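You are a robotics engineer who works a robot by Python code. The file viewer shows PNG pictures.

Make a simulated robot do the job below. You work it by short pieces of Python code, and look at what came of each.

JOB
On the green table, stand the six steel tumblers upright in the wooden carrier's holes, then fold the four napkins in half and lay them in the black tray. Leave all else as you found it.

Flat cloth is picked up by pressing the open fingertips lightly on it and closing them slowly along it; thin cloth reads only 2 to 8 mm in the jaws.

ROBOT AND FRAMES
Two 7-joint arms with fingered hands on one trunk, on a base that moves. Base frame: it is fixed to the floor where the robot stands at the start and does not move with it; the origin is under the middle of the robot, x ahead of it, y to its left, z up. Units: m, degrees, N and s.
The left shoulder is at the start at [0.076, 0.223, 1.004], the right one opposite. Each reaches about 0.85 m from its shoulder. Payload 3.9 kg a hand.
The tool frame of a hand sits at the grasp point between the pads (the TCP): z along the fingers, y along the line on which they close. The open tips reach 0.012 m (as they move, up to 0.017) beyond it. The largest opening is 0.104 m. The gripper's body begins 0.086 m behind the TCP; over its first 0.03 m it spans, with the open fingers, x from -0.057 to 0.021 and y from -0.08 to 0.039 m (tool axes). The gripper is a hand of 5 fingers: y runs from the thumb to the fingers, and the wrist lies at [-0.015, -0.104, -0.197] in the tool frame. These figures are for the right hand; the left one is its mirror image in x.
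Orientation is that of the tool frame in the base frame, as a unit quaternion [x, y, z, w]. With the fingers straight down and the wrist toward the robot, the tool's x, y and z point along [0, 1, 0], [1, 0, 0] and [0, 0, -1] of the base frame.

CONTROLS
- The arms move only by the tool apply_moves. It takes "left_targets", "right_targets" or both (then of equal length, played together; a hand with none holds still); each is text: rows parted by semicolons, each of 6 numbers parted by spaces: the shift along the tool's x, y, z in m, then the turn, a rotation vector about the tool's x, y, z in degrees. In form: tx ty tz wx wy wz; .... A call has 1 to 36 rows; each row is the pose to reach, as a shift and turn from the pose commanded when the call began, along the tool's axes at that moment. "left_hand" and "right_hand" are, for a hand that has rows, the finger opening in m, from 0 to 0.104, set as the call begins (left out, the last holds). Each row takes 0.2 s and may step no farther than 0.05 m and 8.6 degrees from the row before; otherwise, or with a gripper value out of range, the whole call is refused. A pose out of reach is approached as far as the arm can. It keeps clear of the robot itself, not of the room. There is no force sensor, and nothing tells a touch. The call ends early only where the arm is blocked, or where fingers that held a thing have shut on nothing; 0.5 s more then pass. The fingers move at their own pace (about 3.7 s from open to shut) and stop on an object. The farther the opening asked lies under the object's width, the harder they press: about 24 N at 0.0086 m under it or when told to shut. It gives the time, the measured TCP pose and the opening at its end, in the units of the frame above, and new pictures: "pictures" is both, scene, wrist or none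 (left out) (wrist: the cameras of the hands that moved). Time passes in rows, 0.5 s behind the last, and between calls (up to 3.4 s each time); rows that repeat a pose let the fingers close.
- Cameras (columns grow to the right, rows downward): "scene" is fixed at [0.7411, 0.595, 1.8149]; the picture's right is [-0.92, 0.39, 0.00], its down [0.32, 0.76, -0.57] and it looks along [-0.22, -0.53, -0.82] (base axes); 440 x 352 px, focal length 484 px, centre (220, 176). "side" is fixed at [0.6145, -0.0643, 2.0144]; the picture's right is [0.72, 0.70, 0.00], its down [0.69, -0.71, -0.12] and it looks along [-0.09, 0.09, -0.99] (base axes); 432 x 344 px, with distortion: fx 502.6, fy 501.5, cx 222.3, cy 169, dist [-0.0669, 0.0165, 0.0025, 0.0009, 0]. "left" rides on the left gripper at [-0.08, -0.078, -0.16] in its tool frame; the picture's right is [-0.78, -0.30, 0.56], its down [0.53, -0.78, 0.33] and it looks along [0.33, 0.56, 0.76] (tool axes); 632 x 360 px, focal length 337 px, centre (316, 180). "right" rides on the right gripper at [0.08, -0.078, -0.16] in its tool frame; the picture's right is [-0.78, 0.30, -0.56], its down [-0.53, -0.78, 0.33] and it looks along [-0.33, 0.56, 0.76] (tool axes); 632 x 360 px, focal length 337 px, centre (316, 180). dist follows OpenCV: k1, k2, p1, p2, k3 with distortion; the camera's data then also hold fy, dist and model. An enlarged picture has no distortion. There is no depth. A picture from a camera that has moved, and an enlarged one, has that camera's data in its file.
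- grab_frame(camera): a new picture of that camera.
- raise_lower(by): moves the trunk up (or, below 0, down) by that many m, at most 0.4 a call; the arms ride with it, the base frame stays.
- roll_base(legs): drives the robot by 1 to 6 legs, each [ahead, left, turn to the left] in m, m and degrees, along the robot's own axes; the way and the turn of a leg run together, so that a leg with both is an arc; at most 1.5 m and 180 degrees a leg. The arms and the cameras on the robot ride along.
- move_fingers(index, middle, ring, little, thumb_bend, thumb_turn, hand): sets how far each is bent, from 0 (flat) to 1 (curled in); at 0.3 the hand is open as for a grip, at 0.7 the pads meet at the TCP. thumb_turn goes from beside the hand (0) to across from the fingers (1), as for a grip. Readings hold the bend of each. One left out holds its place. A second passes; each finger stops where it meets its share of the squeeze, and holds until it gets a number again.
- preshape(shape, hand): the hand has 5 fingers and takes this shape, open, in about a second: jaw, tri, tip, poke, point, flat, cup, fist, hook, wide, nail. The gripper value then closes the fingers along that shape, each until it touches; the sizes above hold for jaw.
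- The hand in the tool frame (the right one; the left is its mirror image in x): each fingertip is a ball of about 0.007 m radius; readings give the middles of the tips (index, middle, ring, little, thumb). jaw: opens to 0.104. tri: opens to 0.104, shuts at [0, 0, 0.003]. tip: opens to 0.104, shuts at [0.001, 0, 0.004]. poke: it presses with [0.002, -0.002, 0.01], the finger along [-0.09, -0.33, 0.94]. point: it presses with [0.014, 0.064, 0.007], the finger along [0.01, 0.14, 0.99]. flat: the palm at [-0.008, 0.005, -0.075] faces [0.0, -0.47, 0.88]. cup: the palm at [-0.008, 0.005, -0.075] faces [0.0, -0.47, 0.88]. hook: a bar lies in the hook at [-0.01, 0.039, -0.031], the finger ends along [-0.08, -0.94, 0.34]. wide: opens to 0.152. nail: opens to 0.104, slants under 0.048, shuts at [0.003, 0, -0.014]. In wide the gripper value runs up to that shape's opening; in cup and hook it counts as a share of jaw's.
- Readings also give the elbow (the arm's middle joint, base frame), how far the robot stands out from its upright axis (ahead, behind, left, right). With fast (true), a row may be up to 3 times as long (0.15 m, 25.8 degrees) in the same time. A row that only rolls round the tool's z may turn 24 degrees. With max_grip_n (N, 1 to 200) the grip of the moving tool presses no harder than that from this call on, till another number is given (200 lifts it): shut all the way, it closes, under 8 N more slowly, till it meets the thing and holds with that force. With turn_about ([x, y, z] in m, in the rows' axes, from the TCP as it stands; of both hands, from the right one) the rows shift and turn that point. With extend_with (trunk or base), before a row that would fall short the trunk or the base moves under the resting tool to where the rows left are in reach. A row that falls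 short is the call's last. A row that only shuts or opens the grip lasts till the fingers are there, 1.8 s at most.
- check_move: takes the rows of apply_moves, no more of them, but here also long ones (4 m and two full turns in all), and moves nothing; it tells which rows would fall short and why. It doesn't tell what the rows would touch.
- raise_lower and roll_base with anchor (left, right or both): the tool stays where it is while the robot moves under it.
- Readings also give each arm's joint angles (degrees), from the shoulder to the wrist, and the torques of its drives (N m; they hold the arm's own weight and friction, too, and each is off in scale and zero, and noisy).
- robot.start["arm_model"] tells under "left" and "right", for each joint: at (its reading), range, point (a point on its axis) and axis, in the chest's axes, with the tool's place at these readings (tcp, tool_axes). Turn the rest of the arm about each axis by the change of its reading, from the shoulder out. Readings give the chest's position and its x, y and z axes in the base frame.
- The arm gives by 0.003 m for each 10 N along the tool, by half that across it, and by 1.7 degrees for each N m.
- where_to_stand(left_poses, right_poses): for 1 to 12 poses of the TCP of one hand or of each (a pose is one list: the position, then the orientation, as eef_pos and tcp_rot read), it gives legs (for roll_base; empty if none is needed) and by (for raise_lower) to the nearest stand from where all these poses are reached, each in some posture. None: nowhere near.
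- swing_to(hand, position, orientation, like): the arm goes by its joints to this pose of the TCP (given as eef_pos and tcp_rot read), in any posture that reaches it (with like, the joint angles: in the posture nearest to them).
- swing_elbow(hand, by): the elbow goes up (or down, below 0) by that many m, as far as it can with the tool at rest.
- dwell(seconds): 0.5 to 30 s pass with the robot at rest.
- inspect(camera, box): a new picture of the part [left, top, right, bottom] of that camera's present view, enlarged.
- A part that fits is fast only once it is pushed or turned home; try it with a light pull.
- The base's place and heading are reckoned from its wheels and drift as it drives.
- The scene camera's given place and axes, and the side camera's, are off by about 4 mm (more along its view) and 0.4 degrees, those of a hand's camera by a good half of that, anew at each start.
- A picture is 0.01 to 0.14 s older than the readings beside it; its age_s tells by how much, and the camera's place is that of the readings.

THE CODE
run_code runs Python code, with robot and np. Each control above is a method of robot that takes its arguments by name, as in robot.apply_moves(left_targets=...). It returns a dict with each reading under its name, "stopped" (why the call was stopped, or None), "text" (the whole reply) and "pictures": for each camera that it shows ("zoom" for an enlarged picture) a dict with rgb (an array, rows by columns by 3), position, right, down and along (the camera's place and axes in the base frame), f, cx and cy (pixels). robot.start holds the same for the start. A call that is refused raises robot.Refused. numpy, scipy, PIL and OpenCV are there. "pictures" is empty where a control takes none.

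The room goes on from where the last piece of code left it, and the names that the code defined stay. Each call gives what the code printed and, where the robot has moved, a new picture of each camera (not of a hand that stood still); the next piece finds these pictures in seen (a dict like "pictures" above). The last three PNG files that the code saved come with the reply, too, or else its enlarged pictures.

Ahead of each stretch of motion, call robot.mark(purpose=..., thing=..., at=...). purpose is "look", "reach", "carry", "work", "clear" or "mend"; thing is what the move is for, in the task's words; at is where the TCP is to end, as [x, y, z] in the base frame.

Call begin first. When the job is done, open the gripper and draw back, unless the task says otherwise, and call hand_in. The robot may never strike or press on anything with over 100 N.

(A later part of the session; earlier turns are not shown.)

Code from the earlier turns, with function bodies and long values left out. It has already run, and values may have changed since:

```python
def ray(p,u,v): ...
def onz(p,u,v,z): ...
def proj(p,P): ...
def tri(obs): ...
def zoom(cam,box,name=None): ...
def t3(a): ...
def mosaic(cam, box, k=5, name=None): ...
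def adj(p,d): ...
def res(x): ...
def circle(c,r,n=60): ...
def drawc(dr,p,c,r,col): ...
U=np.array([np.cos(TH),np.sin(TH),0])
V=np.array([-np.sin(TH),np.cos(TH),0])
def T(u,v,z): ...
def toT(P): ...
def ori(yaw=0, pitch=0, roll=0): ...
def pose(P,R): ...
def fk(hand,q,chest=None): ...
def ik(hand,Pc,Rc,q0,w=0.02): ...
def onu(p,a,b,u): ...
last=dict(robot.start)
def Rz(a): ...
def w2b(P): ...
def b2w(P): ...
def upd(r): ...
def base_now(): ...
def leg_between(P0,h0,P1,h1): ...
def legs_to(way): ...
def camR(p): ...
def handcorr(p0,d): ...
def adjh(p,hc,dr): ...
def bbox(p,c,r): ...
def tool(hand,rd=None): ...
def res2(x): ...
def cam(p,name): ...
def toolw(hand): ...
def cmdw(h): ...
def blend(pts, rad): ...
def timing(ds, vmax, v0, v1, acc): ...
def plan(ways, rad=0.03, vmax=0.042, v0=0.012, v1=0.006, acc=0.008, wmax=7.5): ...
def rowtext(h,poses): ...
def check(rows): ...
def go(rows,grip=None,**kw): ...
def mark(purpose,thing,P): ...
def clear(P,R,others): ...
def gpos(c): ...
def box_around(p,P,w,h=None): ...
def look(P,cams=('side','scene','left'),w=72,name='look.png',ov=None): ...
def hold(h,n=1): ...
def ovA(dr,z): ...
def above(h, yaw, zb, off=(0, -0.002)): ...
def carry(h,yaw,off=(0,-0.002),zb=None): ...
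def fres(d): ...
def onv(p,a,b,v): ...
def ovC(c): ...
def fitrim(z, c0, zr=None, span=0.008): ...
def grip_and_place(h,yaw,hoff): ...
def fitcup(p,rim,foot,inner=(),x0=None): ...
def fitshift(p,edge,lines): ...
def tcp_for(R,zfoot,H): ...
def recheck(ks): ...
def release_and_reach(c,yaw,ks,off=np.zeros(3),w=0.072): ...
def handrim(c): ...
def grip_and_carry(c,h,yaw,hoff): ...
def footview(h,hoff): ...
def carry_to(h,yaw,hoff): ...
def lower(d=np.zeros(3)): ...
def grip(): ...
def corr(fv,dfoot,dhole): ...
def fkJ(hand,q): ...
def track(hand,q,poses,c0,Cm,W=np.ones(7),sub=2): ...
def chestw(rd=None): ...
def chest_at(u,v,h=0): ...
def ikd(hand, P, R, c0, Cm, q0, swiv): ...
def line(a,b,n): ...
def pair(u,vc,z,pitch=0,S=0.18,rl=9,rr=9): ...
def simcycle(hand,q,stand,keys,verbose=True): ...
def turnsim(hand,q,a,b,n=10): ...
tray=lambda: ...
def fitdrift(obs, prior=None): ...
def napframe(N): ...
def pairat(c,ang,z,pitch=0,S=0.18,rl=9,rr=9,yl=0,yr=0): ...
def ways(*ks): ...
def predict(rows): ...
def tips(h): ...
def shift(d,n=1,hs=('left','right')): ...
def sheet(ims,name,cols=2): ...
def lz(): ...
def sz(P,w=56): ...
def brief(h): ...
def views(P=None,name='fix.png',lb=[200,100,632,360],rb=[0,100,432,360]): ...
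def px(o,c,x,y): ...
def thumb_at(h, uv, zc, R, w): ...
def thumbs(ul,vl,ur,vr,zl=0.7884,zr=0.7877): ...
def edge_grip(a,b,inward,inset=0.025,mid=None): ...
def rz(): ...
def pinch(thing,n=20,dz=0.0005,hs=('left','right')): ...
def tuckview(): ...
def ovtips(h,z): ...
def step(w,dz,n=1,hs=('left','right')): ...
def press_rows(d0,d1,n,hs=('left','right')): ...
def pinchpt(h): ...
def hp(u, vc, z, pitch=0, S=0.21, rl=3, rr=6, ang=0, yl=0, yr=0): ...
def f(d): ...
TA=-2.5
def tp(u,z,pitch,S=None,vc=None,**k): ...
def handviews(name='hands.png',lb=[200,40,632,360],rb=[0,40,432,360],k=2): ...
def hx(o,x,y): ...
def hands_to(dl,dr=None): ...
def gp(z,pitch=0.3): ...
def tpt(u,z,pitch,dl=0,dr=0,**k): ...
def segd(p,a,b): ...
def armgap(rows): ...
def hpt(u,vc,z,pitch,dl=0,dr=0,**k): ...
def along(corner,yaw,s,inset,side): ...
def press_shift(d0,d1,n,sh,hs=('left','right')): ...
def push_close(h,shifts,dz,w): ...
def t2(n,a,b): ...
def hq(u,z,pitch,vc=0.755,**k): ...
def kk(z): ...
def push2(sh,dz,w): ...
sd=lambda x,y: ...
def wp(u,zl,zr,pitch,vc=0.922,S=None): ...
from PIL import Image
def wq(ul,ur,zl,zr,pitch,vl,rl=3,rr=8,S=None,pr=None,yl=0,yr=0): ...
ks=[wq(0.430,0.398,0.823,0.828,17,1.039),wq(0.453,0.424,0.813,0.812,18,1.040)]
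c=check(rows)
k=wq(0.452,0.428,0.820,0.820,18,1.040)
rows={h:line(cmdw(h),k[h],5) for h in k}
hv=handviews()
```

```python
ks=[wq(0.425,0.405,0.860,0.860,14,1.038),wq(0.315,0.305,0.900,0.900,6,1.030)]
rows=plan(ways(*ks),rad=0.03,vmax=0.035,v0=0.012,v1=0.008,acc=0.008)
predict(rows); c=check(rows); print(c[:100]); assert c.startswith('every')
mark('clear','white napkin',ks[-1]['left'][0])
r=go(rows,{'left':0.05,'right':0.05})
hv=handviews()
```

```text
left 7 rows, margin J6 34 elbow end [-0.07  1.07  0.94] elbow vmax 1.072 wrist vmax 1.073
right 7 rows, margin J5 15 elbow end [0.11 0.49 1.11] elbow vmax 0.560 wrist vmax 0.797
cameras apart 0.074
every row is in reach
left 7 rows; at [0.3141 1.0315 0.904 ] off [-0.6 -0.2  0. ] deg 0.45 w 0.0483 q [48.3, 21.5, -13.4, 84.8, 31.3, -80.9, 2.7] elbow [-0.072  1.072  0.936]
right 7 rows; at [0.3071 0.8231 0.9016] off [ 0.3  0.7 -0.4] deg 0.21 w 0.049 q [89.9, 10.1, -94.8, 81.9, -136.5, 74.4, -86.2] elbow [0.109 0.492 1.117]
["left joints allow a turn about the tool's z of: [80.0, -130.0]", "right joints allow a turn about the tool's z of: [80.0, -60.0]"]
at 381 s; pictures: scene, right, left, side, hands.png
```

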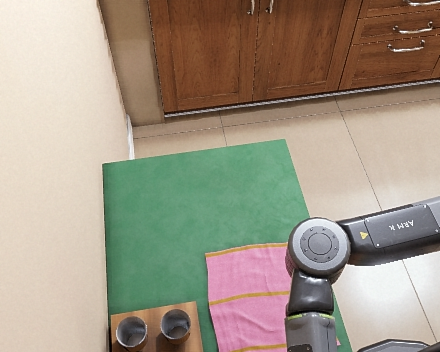

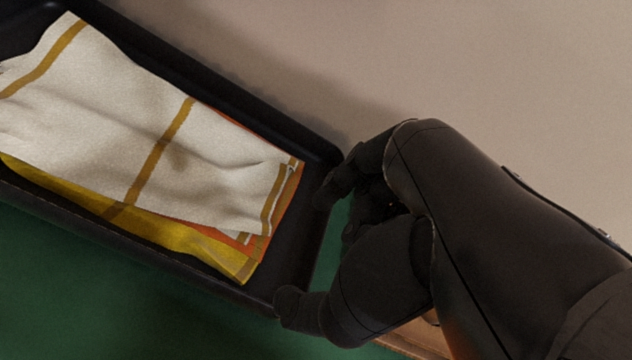

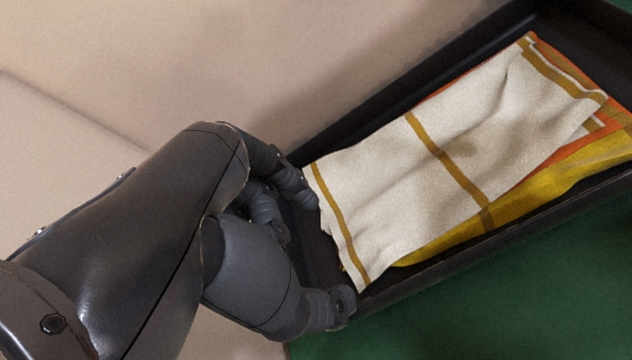

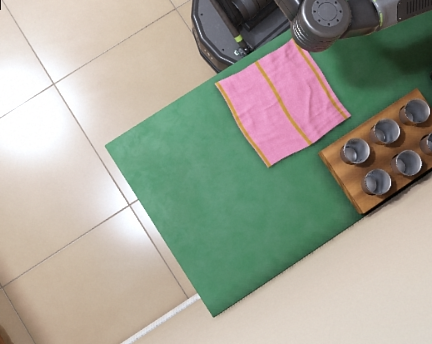

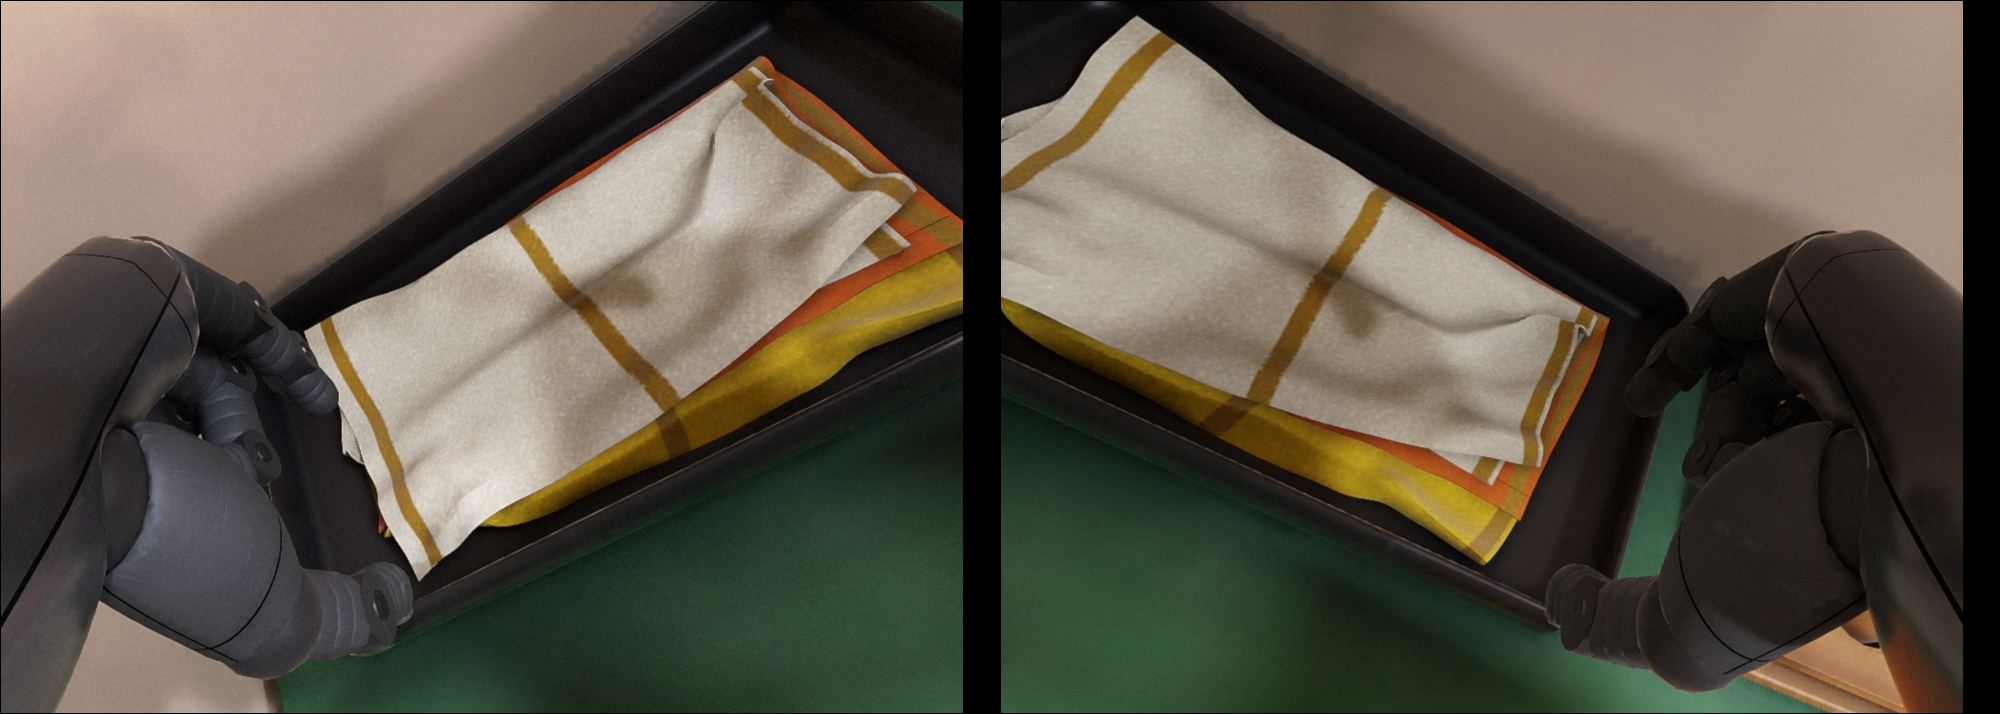

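```python
t2('top-right',hx(hv,917,190),hx(hv,1541,466))
t2('lower-right',hx(hv,910,244),hx(hv,1494,486))
t2('fold-left',hx(hv,305,331),hx(hv,1136,16))
t2('fold-right',hx(hv,757,68),hx(hv,1598,318))
t2('stripe end',hx(hv,671,406),hx(hv,1256,402))
t2('stripe fold',hx(hv,516,219),hx(hv,1383,191))
for z in (0.79,0.795,0.80,0.81): print(z,'top-left',np.round(toT(onz(*hx(hv,420,581),z)),3),'lower-left',np.round(toT(onz(*hx(hv,344,453),z)),3))
sheet([zoom('left',[290,170,410,310])['rgb'],zoom('right',[0,10,120,150])['rgb']],'film.png')
```

```text
top-right [0.3613 0.8214 0.787 ] [0.0004, 0.0004]
lower-right [0.3433 0.8385 0.7877] [0.0009, 0.0009]
fold-left [0.4572 1.0593 0.8209] [0.0007, 0.0007]
fold-right [0.4468 0.8213 0.7993] [0.0, 0.0]
stripe end [0.335  0.938  0.7891] [0.001, 0.001]
stripe fold [0.4452 0.9415 0.8103] [0.0008, 0.0008]
0.79 top-left [0.325 1.063 0.79 ] lower-left [0.401 1.075 0.79 ]
0.795 top-left [0.323 1.061 0.795] lower-left [0.398 1.073 0.795]
0.8 top-left [0.321 1.059 0.8  ] lower-left [0.395 1.071 0.8  ]
0.81 top-left [0.316 1.055 0.81 ] lower-left [0.388 1.067 0.81 ]
at 381 s; pictures: film.png
```

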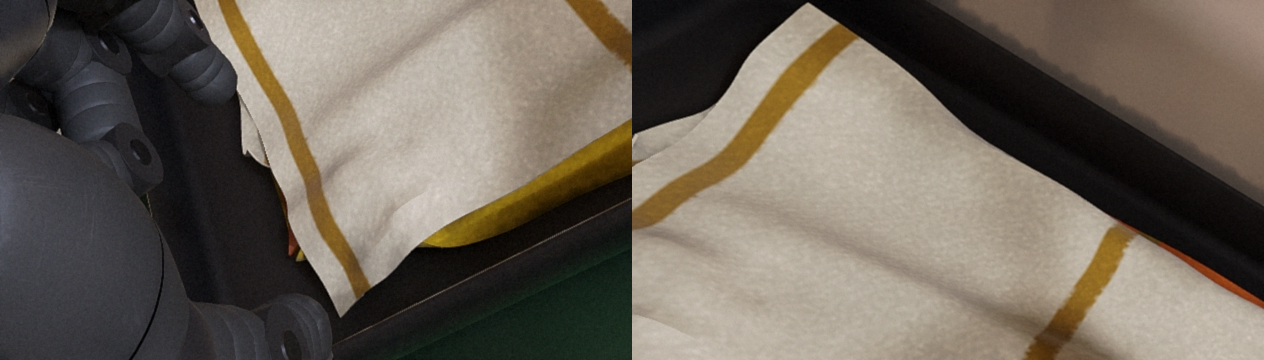

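```python
zl_=zoom('left',[310,195,370,275]); zr_=zoom('right',[0,35,60,95])
print(zl_['rgb'].shape,zr_['rgb'].shape)
def bright(a,g=0.7): return (255*(a/255.)**g).astype(np.uint8)
A=Image.fromarray(bright(zl_['rgb'])); B=Image.fromarray(bright(zr_['rgb']))
A=A.resize((A.width*3,A.height*3),Image.LANCZOS); B=B.resize((B.width*3,B.height*3),Image.LANCZOS)
S_=Image.new('RGB',(A.width+B.width,max(A.height,B.height))); S_.paste(A,(0,0)); S_.paste(B,(A.width,0)); S_.save('film.png'); print(A.size,B.size)
```

```text
(360, 632, 3) (360, 632, 3)
(1896, 1080) (1896, 1080)
at 381 s; pictures: none, as the robot has not moved
```

```python
A=Image.fromarray(bright(zl_['rgb'])).crop((170,0,470,360)).resize((900,1080),Image.LANCZOS); B=Image.fromarray(bright(zr_['rgb'])).crop((0,0,330,360)).resize((990,1080),Image.LANCZOS)
S_=Image.new('RGB',(1890,1080)); S_.paste(A,(0,0)); S_.paste(B,(900,0)); S_.save('film2.png')
```

```text
at 381 s; pictures: film2.png
```

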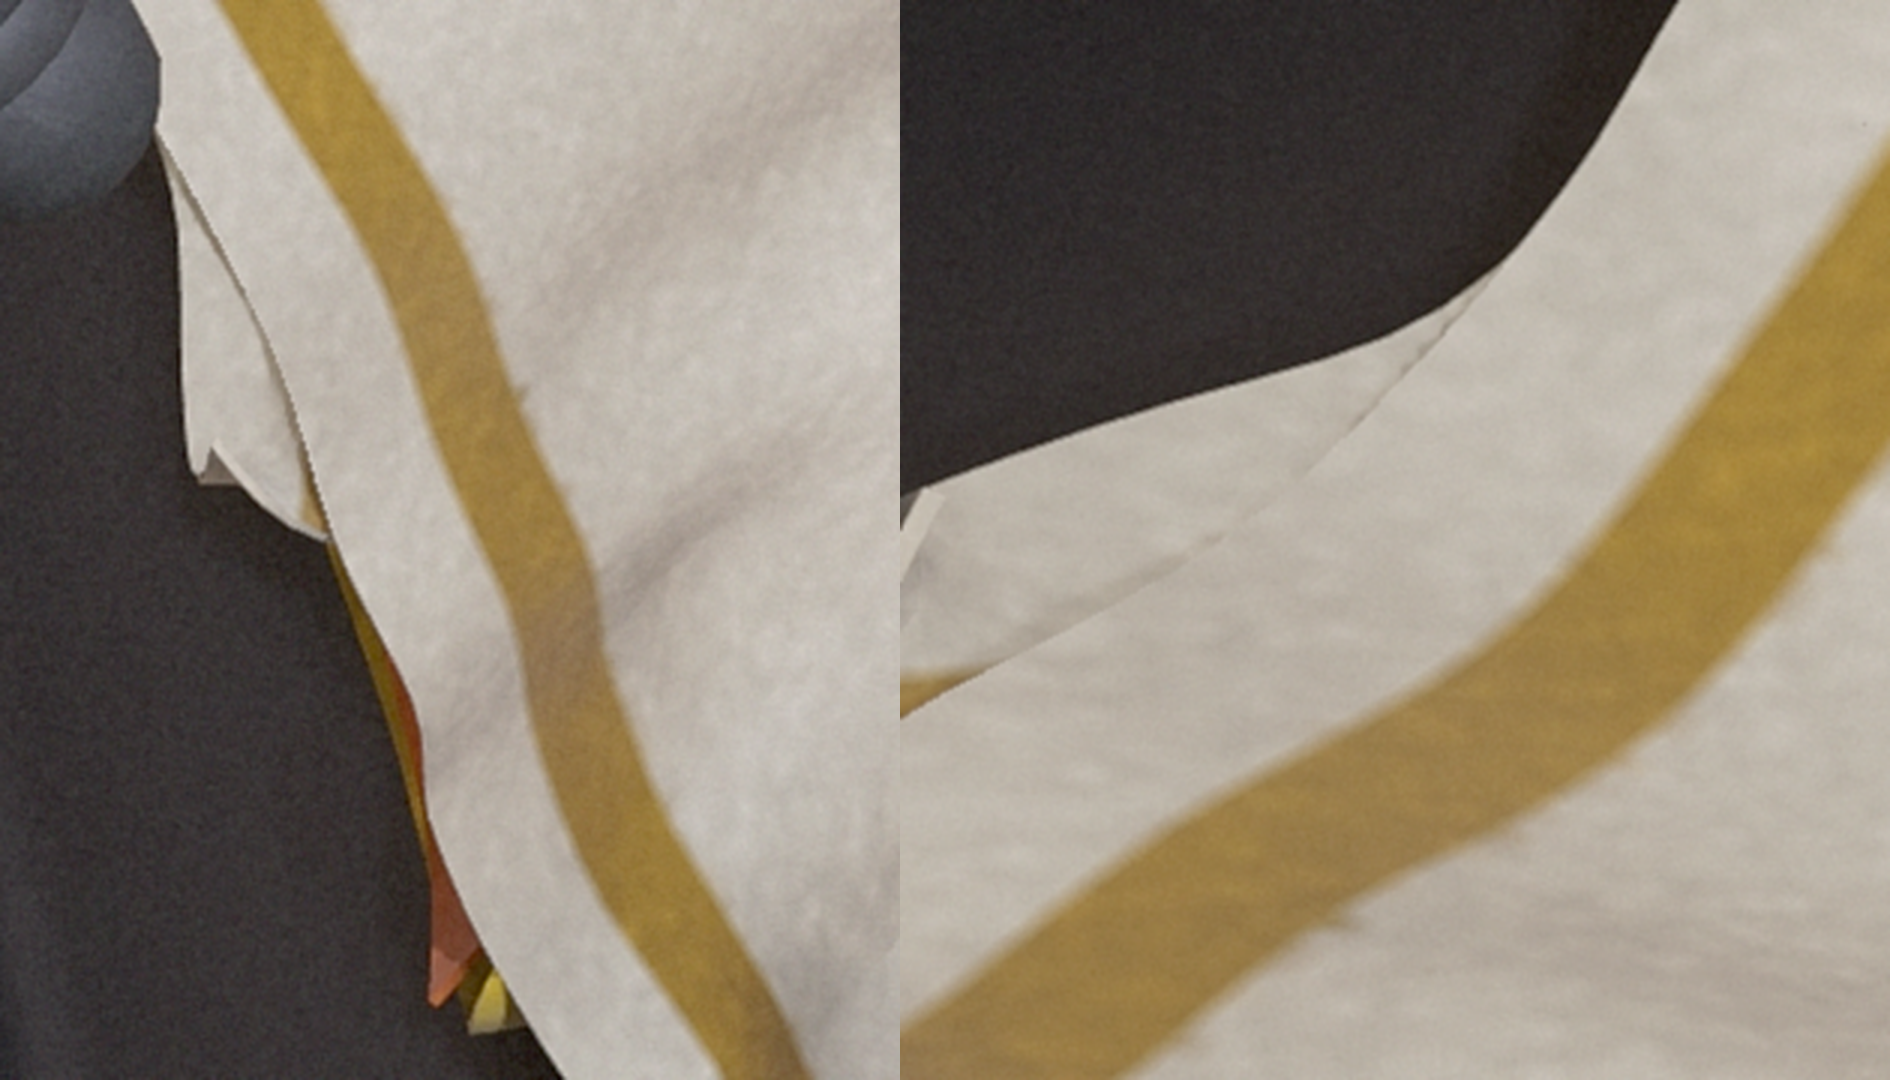

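```python
import cv2
from scipy import ndimage as ndi
def projp(p,X):
    d=X-np.array(p['position']); zc=d@np.array(p['along'])
    return p['cx']+p['f']*(d@np.array(p['right']))/zc, p['cy']+p['f']*(d@np.array(p['down']))/zc
def ortho(p,us,vs,z):
    UU,VV=np.meshgrid(us,vs,indexing='ij'); O=T(0,0,0); X=O+UU[...,None]*U+VV[...,None]*V; X=X+np.zeros(3); X[...,2]=z
    x,y=projp(p,X); return cv2.remap(p['rgb'],x.astype(np.float32),y.astype(np.float32),cv2.INTER_LINEAR,borderValue=0)
def sweep(pa,pb,us,vs,zs,win=9):
    def hp_(im):
        g=im.astype(np.float32).mean(2); m=g>0; return (ndi.gaussian_filter(g,0.8)-ndi.gaussian_filter(g,3.5))*ndi.binary_erosion(m,iterations=8)
    C=[]
    for z in zs:
        a=hp_(ortho(pa,us,vs,z)); b=hp_(ortho(pb,us,vs,z)); f=lambda x:ndi.gaussian_filter(x,win)
        C.append(f(a*b)/np.sqrt(f(a*a)*f(b*b)+1e-6))
    C=np.array(C); return zs[C.argmax(0)],C.max(0)
pa=cam(mosaic('left',[280,10,632,310],k=4),'left'); pb=cam(mosaic('right',[0,0,330,290],k=4),'right')
print(pa.keys(),pa['rgb'].shape)
us=np.arange(0.49,0.30,-0.0004); vs=np.arange(1.10,0.79,-0.0004); zs=np.arange(0.780,0.826,0.0007)
H,Cc=sweep(pa,pb,us,vs,zs)
import matplotlib
```

```text
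dict_keys(['position', 'right', 'down', 'along', 'f', 'cx', 'cy', 'rgb']) (1260, 1492, 3)
Traceback (most recent call last):
  File "code214", line 21, in <module>
    import matplotlib
ModuleNotFoundError: No module named 'matplotlib'
at 381 s; pictures: 1652_zoom.png, 1653_zoom.png, 1654_zoom.png
```

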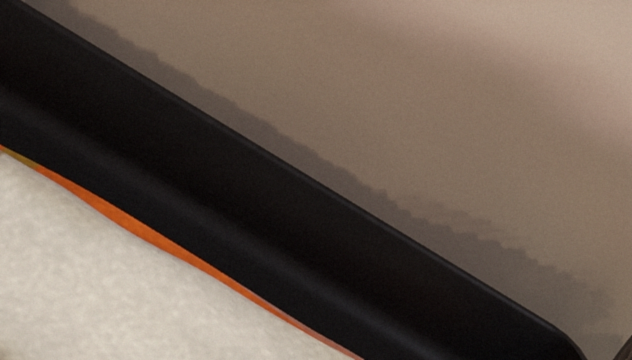

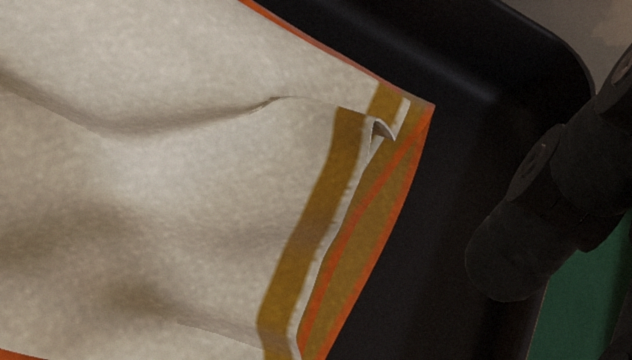

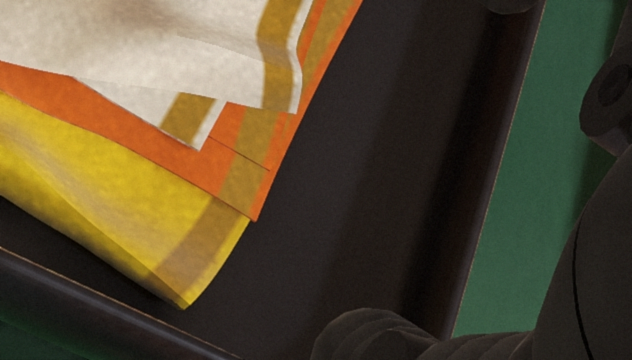

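```python
def showH(H,Cc,pa,us,vs,name='hm.png',z0=0.783,z1=0.822,zo=0.797,thr=0.25):
    col=cv2.applyColorMap(np.clip((H-z0)/(z1-z0)*255,0,255).astype(np.uint8),cv2.COLORMAP_JET)[...,::-1].copy(); col[Cc<thr]=60
    o=ortho(pa,us,vs,zo)
    for im in (col,o):
        for u in np.arange(0.30,0.50,0.02):
            i=int(round((us[0]-u)/(us[0]-us[1]))); cv2.line(im,(0,i),(12,i),(255,255,255),1); cv2.putText(im,'%.2f'%u,(14,i+4),0,0.4,(255,255,255),1)
        for v in np.arange(0.80,1.10,0.04):
            j=int(round((vs[0]-v)/(vs[0]-vs[1]))); cv2.line(im,(j,0),(j,12),(255,255,255),1); cv2.putText(im,'%.2f'%v,(j-14,24),0,0.4,(255,255,255),1)
    Image.fromarray(np.hstack([o,col])).save(name)
showH(H,Cc,pa,us,vs)
for v in (1.05,1.04,1.03,1.01,0.98,0.94,0.90,0.86,0.835):
    j=np.abs(vs-v).argmin(); print(v,' '.join(('%5.1f'%((H[np.abs(us-u).argmin(),j]-0.78)*1000) if Cc[np.abs(us-u).argmin(),j]>0.25 else '   - ') for u in np.arange(0.33,0.461,0.01)))
```

```text
1.05    -     -     -     -   18.2  17.5  16.1  14.0  14.0  16.1  20.3  23.8  28.0  30.1
1.04    -     -     -     -   18.9  18.2  16.1  14.7  14.7  16.8  21.7  23.8  28.7    - 
1.03    -     -     -     -     -     -     -     -     -     -     -   45.5    -   45.5
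1.01    -     -     -   38.5    -     -   23.8    -     -     -   45.5  41.3  40.6  37.8
0.98    -     -     -     -     -     -     -     -     -     -     -     -   45.5  36.4
0.94    -   15.4  15.4  14.0  15.4  18.9  21.0  15.4  12.6  12.6  16.1  22.4  43.4  33.6
0.9    -     -   24.5   9.8    -     -     -     -    4.9    -     -   45.5  40.6  32.2
0.86  43.4    -     -   13.3   7.0    -     -     -   16.1  12.6  14.0  45.5  40.6  30.1
0.835    -   11.9  10.5  20.3  17.5  17.5  19.6  15.4  12.6  14.7    -   45.5  40.6  30.8
at 381 s; pictures: hm.png
```

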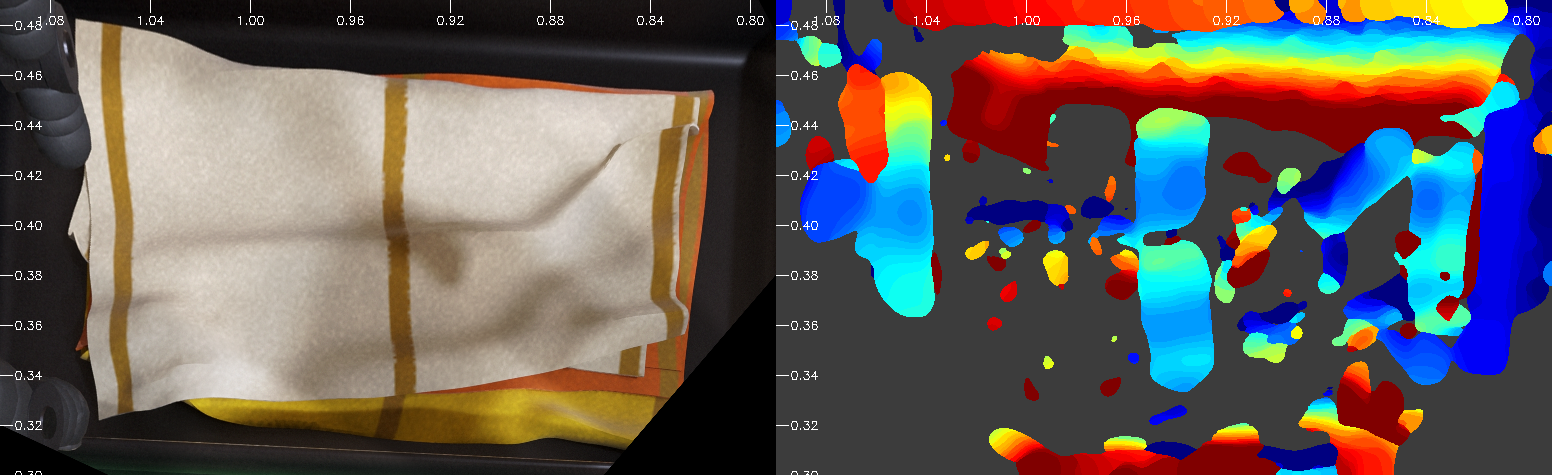

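```python
t2('lower-left tip',hx(hv,344,450),hx(hv,1001,122))
PK=np.array([-0.002,-0.002,0.003])   # left poke: ball centre (approx)
def pk(u,v,z,pitch=8,rl=-7,yaw=0):
    R=ori(TA+yaw,pitch,-rl); return (T(u,v,z)-R@PK,R)
for way in ([pk(0.36,1.05,0.87),pk(0.398,1.072,0.815)],[pk(0.36,1.05,0.87),pk(0.398,1.072,0.815),pk(0.398,1.074,0.791),pk(0.332,1.074,0.791)]):
    rows=plan({'left':way},rad=0.02,vmax=0.03); predict(rows); print(check(rows)[:100])
```

```text
lower-left tip [0.3958 1.0713 0.7973] [0.0018, 0.0018]
left 7 rows, margin J6 37 elbow end [-0.03  1.04  0.96] elbow vmax 1.070 wrist vmax 1.070
every row is in reach
left 9 rows, margin J6 37 elbow end [-0.09  1.07  0.91] elbow vmax 1.070 wrist vmax 1.072
every row is in reach
at 381 s; pictures: scene, side
```

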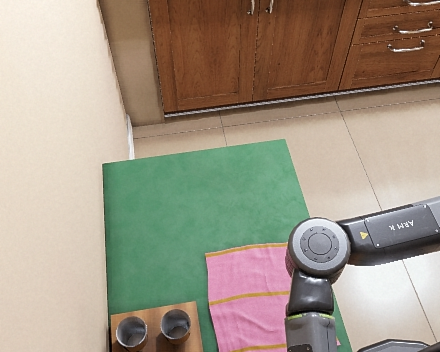

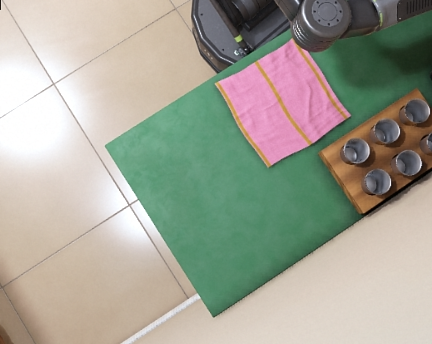

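```python
mark('mend','white napkin',T(0.398,1.070,0.815))
r=upd(robot.preshape(shape='poke',hand='left'))
print(r['stopped']); print(np.round(last['left_fingertips'],4)); print(np.round(tips('left'),4)); print(last['left_bend'])
P,R=toolw('left'); PK=R.T@(T(*tips('left')[0])-P); print('PK',PK)
print(np.round([R.T@(T(*t)-P) for t in tips('left')],3))
```

```text
None
[[-0.0017  0.006   0.0048]
 [ 0.0088 -0.0033 -0.041 ]
 [ 0.0252 -0.0062 -0.0506]
 [ 0.0389 -0.009  -0.0538]
 [-0.0114  0.0013 -0.0375]]
[[0.3204 1.0291 0.9002]
 [0.3071 1.0426 0.9442]
 [0.3041 1.0596 0.9527]
 [0.3018 1.0736 0.9549]
 [0.3109 1.022  0.9422]]
[0.67, 0.89, 0.92, 0.91, 1.0, 0.93]
PK [-0.0017  0.006   0.0048]
[[-0.002  0.006  0.005]
 [ 0.009 -0.003 -0.041]
 [ 0.025 -0.006 -0.051]
 [ 0.039 -0.009 -0.054]
 [-0.011  0.001 -0.038]]
at 382 s; pictures: scene, left, side
```

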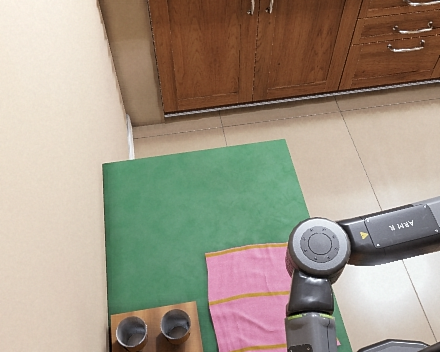

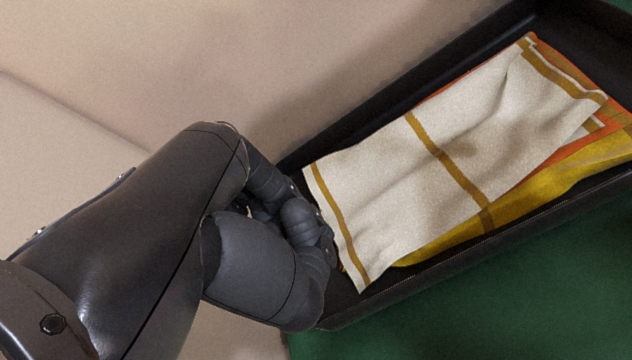

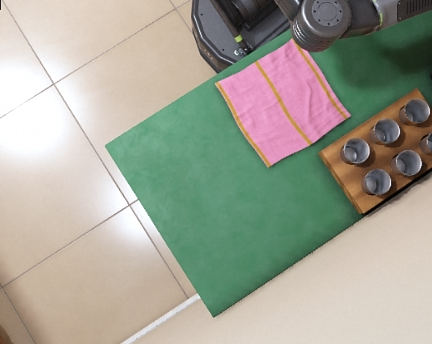

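```python
rows=plan({'left':[pk(0.375,1.058,0.855,5),pk(0.404,1.074,0.817,4)]},rad=0.02,vmax=0.028); predict(rows); c=check(rows); print(c[:100]); assert c.startswith('every')
r=go(rows); print(np.round(tips('left')[0],4))
zl_=cam(mosaic('left',[260,170,420,330],k=6),'left'); zr_=cam(mosaic('right',[0,0,120,130],k=6),'right')
S_=Image.new('RGB',(2000,1050)); S_.paste(Image.fromarray(bright(zl_['rgb'])),(0,0)); S_.paste(Image.fromarray(bright(zr_['rgb'])),(1100,0)); S_.save('film2.png'); print(zl_['rgb'].shape,zr_['rgb'].shape)
```

```text
left 7 rows, margin J6 36 elbow end [-0.02  1.04  0.98] elbow vmax 1.070 wrist vmax 1.071
every row is in reach
left 7 rows; at [0.3978 1.0754 0.8221] off [0.1 0.  0.6] deg 0.2 w 0.0 q [59.6, 15.2, -20.3, 48.4, 23.9, -58.9, -8.2] elbow [-0.022  1.042  0.977]
["left joints allow a turn about the tool's z of: [30.0, -70.0]"]
[0.3979 1.0729 0.819 ]
(1080, 1112, 3) (828, 853, 3)
at 385 s; pictures: scene, left, side, film2.png
```

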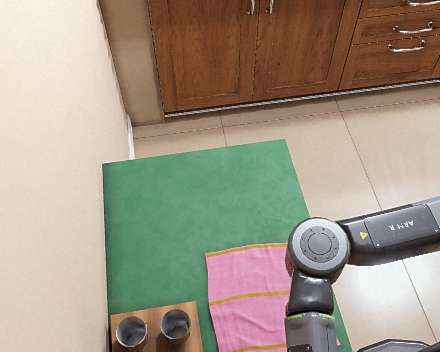

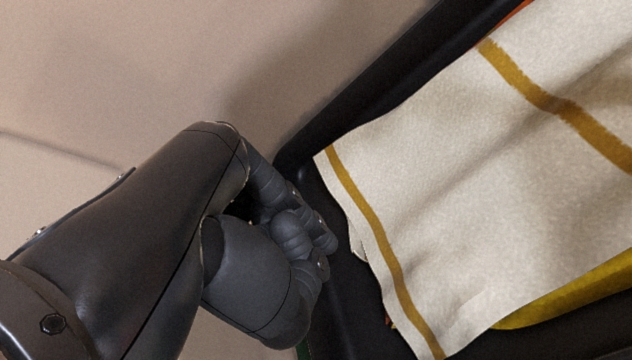

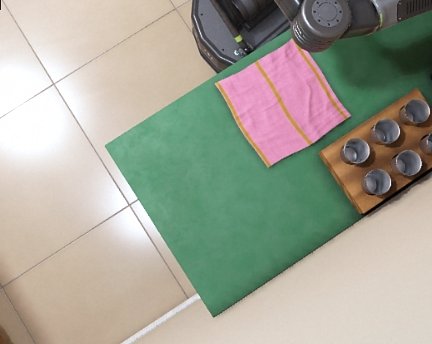

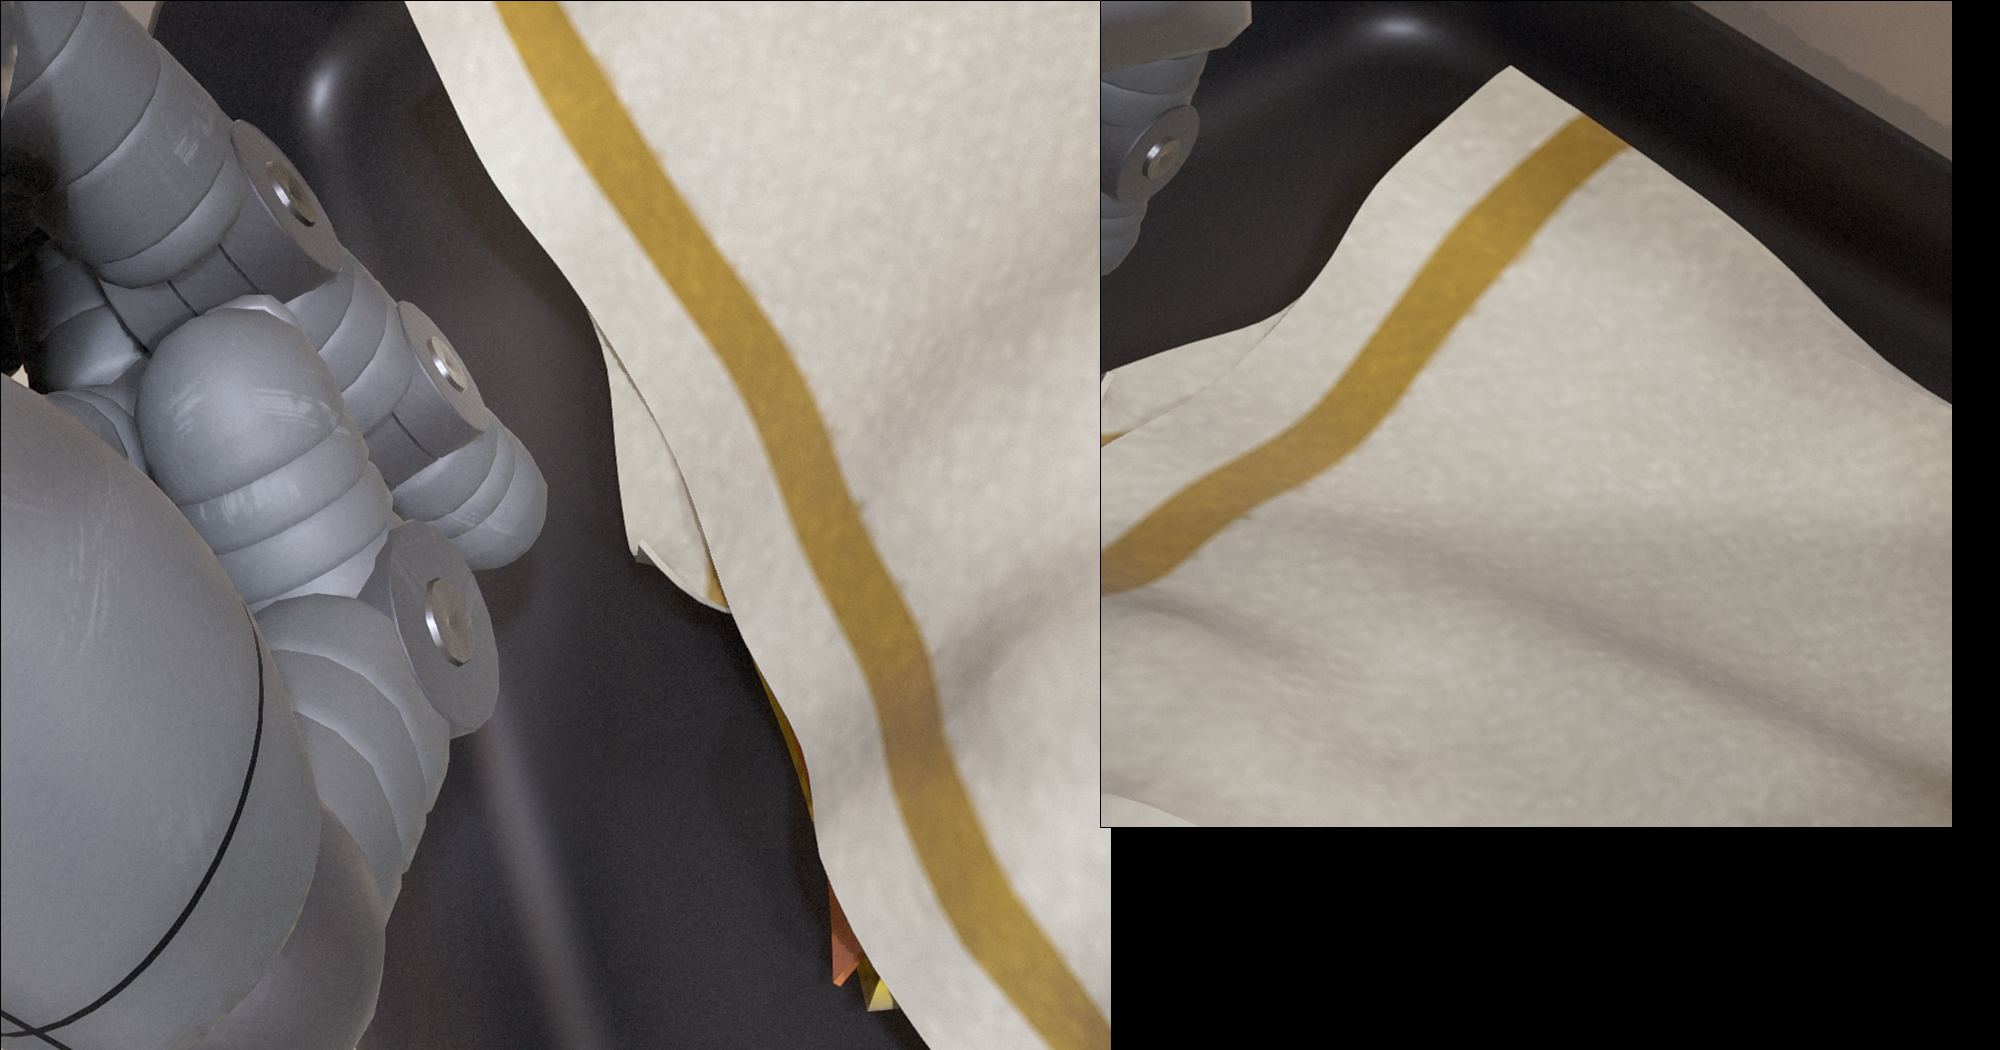

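```python
P,R=toolw('left'); PK=R.T@(T(*tips('left')[0])-P); print('PK',PK)
def t3(n,*obs):
    X,e=tri(list(obs)); print(n,np.round(toT(X),4),e); return toT(X)
t3('tip',(zl_,636,556),(zr_,4,376))
t3('tip',(zl_,636,556),(zr_,4,376),hx(hv,344,452))
t3('cross',(zl_,588,308),(zr_,200,298))
t3('kink',(zl_,488,172),(zr_,278,184))
t3('orange corner',(zl_,838,985),hx(hv,381,530))
for (x,y) in ((640,390),(680,470),(705,545),(730,610),(790,720),(820,850)):
    print((x,y),[np.round(toT(onz(zl_,x,y,z))[:2],4) for z in (0.785,0.795,0.80)])
for (x,y) in ((610,400),(620,480)): print('lower',(x,y),[np.round(toT(onz(zl_,x,y,z))[:2],4) for z in (0.785,0.795,0.80)])
print('finger ball proj',projp(zl_,T(*tips('left')[0])))
```

```text
PK [-0.0029 -0.      0.0028]
tip [0.3984 1.0746 0.7922] [0.0002, 0.0002]
tip [0.3966 1.0724 0.7961] [0.0001, 0.0009, 0.001]
cross [0.4247 1.0674 0.7939] [0.0012, 0.0012]
kink [0.4366 1.0638 0.8093] [0.001, 0.001]
orange corner [0.3499 1.0678 0.7991] [0.0002, 0.0002]
(640, 390) [array([0.419 , 1.0698]), array([0.4127, 1.0648]), array([0.4096, 1.0622])]
(680, 470) [array([0.4078, 1.0692]), array([0.4021, 1.0642]), array([0.3993, 1.0617])]
(705, 545) [array([0.3987, 1.0701]), array([0.3936, 1.065 ]), array([0.391 , 1.0625])]
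(730, 610) [array([0.391 , 1.0704]), array([0.3862, 1.0653]), array([0.3839, 1.0628])]
(790, 720) [array([0.3777, 1.0691]), array([0.3737, 1.0641]), array([0.3717, 1.0616])]
(820, 850) [array([0.3652, 1.0718]), array([0.3619, 1.0666]), array([0.3603, 1.064 ])]
lower (610, 400) [array([0.4204, 1.0739]), array([0.414 , 1.0686]), array([0.4108, 1.0659])]
lower (620, 480) [array([0.4112, 1.0766]), array([0.4054, 1.0712]), array([0.4024, 1.0685])]
finger ball proj (np.float64(484.7332566093508), np.float64(504.66623142350346))
at 385 s; pictures: none, as the robot has not moved
```

```python
mark('mend','white napkin',T(0.338,1.079,0.791))
a=cmdw('left')
rows={'left':line(a,pk(0.4025,1.0695,0.798,4),2)+[pk(0.402,1.0692,0.794,4),pk(0.4015,1.069,0.7908,4),pk(0.4015,1.069,0.7905,4),pk(0.397,1.0702,0.7905,4),pk(0.391,1.0722,0.7905,3.5),pk(0.385,1.074,0.7905,3)]}
c=check(rows); assert c.startswith('every')
r=go(rows); print(np.round(tips('left')[0],4), last['left_fingertips'][0], last['left_bend'])
def closeup():
    global zl_,zr_
    zl_=cam(mosaic('left',[260,130,480,360],k=4),'left'); zr_=cam(mosaic('right',[0,0,330,290],k=3),'right')
    S_=Image.new('RGB',(2000,max(zl_['rgb'].shape[0],zr_['rgb'].shape[0]))); S_.paste(Image.fromarray(bright(zl_['rgb'])),(0,0)); S_.paste(Image.fromarray(bright(zr_['rgb'])),(1000,0)); S_.save('film2.png')
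closeup()
```

```text
left 8 rows; at [0.386  1.0756 0.796 ] off [ 0.8 -1.2  2.4] deg 0.37 w 0.0 q [56.3, 15.7, -20.2, 49.8, 23.7, -57.5, -8.0] elbow [-0.033  1.043  0.962]
["left joints allow a turn about the tool's z of: [30.0, -70.0]"]
[0.3856 1.0739 0.7927] [-0.0021, -0.0005, 0.003] [0.71, 0.93, 0.95, 0.96, 1.0, 1.0]
at 387 s; pictures: scene, left, side, film2.png
```

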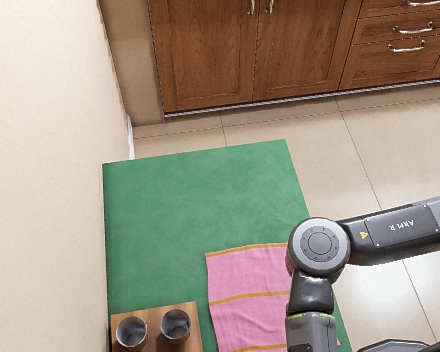

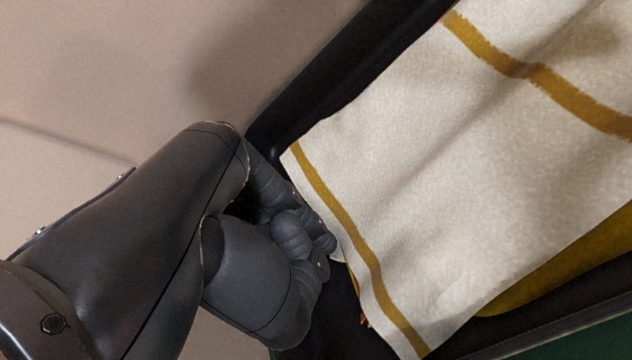

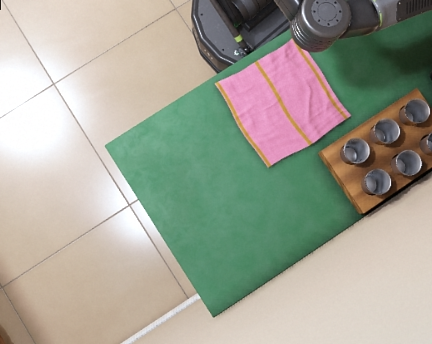

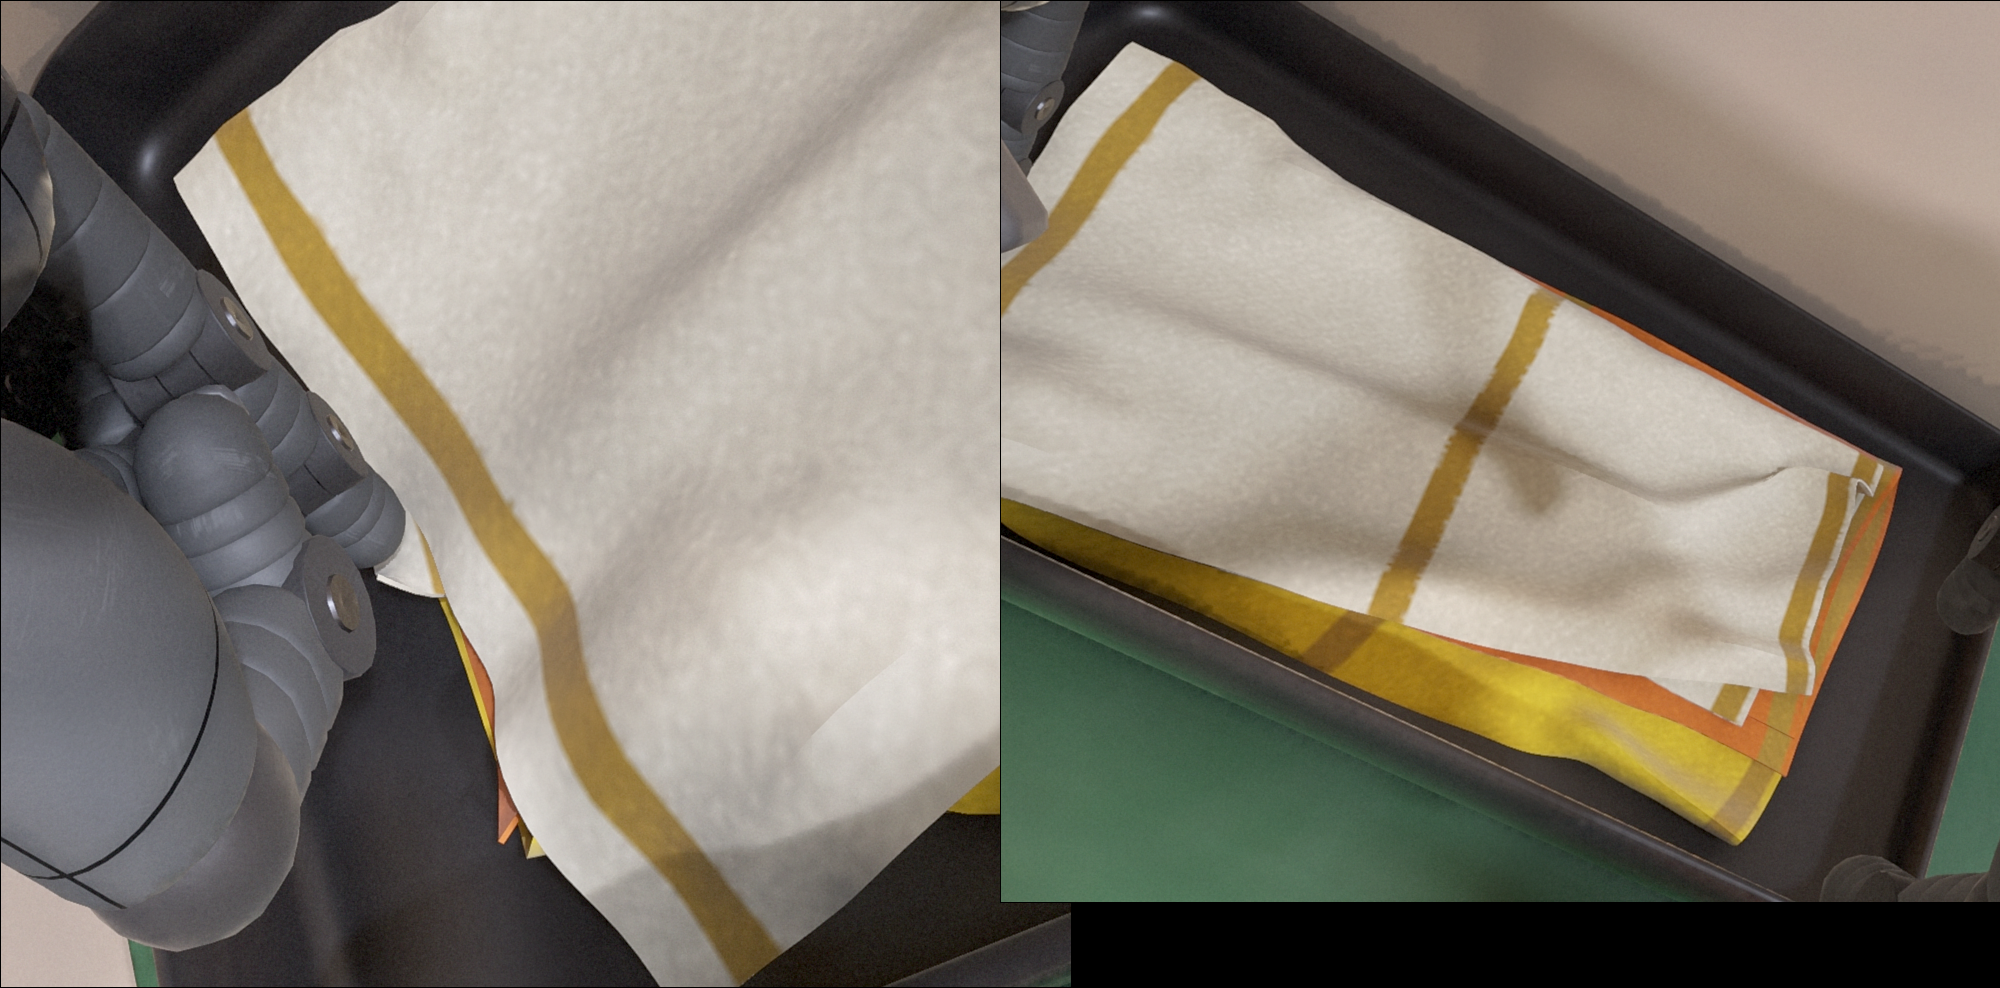

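```python
print('tip',np.round(toT(onz(zl_,377,578,0.787)),4))
print('fold-left',np.round(t3('fold',(zl_,174,179),(zr_,132,42)),4))
print('orange corner',np.round(toT(onz(zl_,501,843,0.799)),4),'top stripe end',np.round(toT(onz(zl_,758,968,0.795)),4))
us=np.arange(0.50,0.28,-0.0004); vs=np.arange(1.12,0.77,-0.0004)
now=cam(mosaic('right',[0,0,330,330],k=3),'right')
Image.fromarray(np.hstack([bright(ortho(pb,us,vs,0.80)),bright(ortho(now,us,vs,0.80))])).save('hm.png')
sheet([bright(zoom('left',[315,235,365,275])['rgb'])],'film.png',cols=1)
```

```text
tip [0.3817 1.0784 0.787 ]
fold [0.4412 1.0684 0.8184] [0.0002, 0.0002]
fold-left [0.4412 1.0684 0.8184]
orange corner [0.3372 1.0669 0.799 ] top stripe end [0.3149 1.0456 0.795 ]
at 387 s; pictures: hm.png, film.png
```

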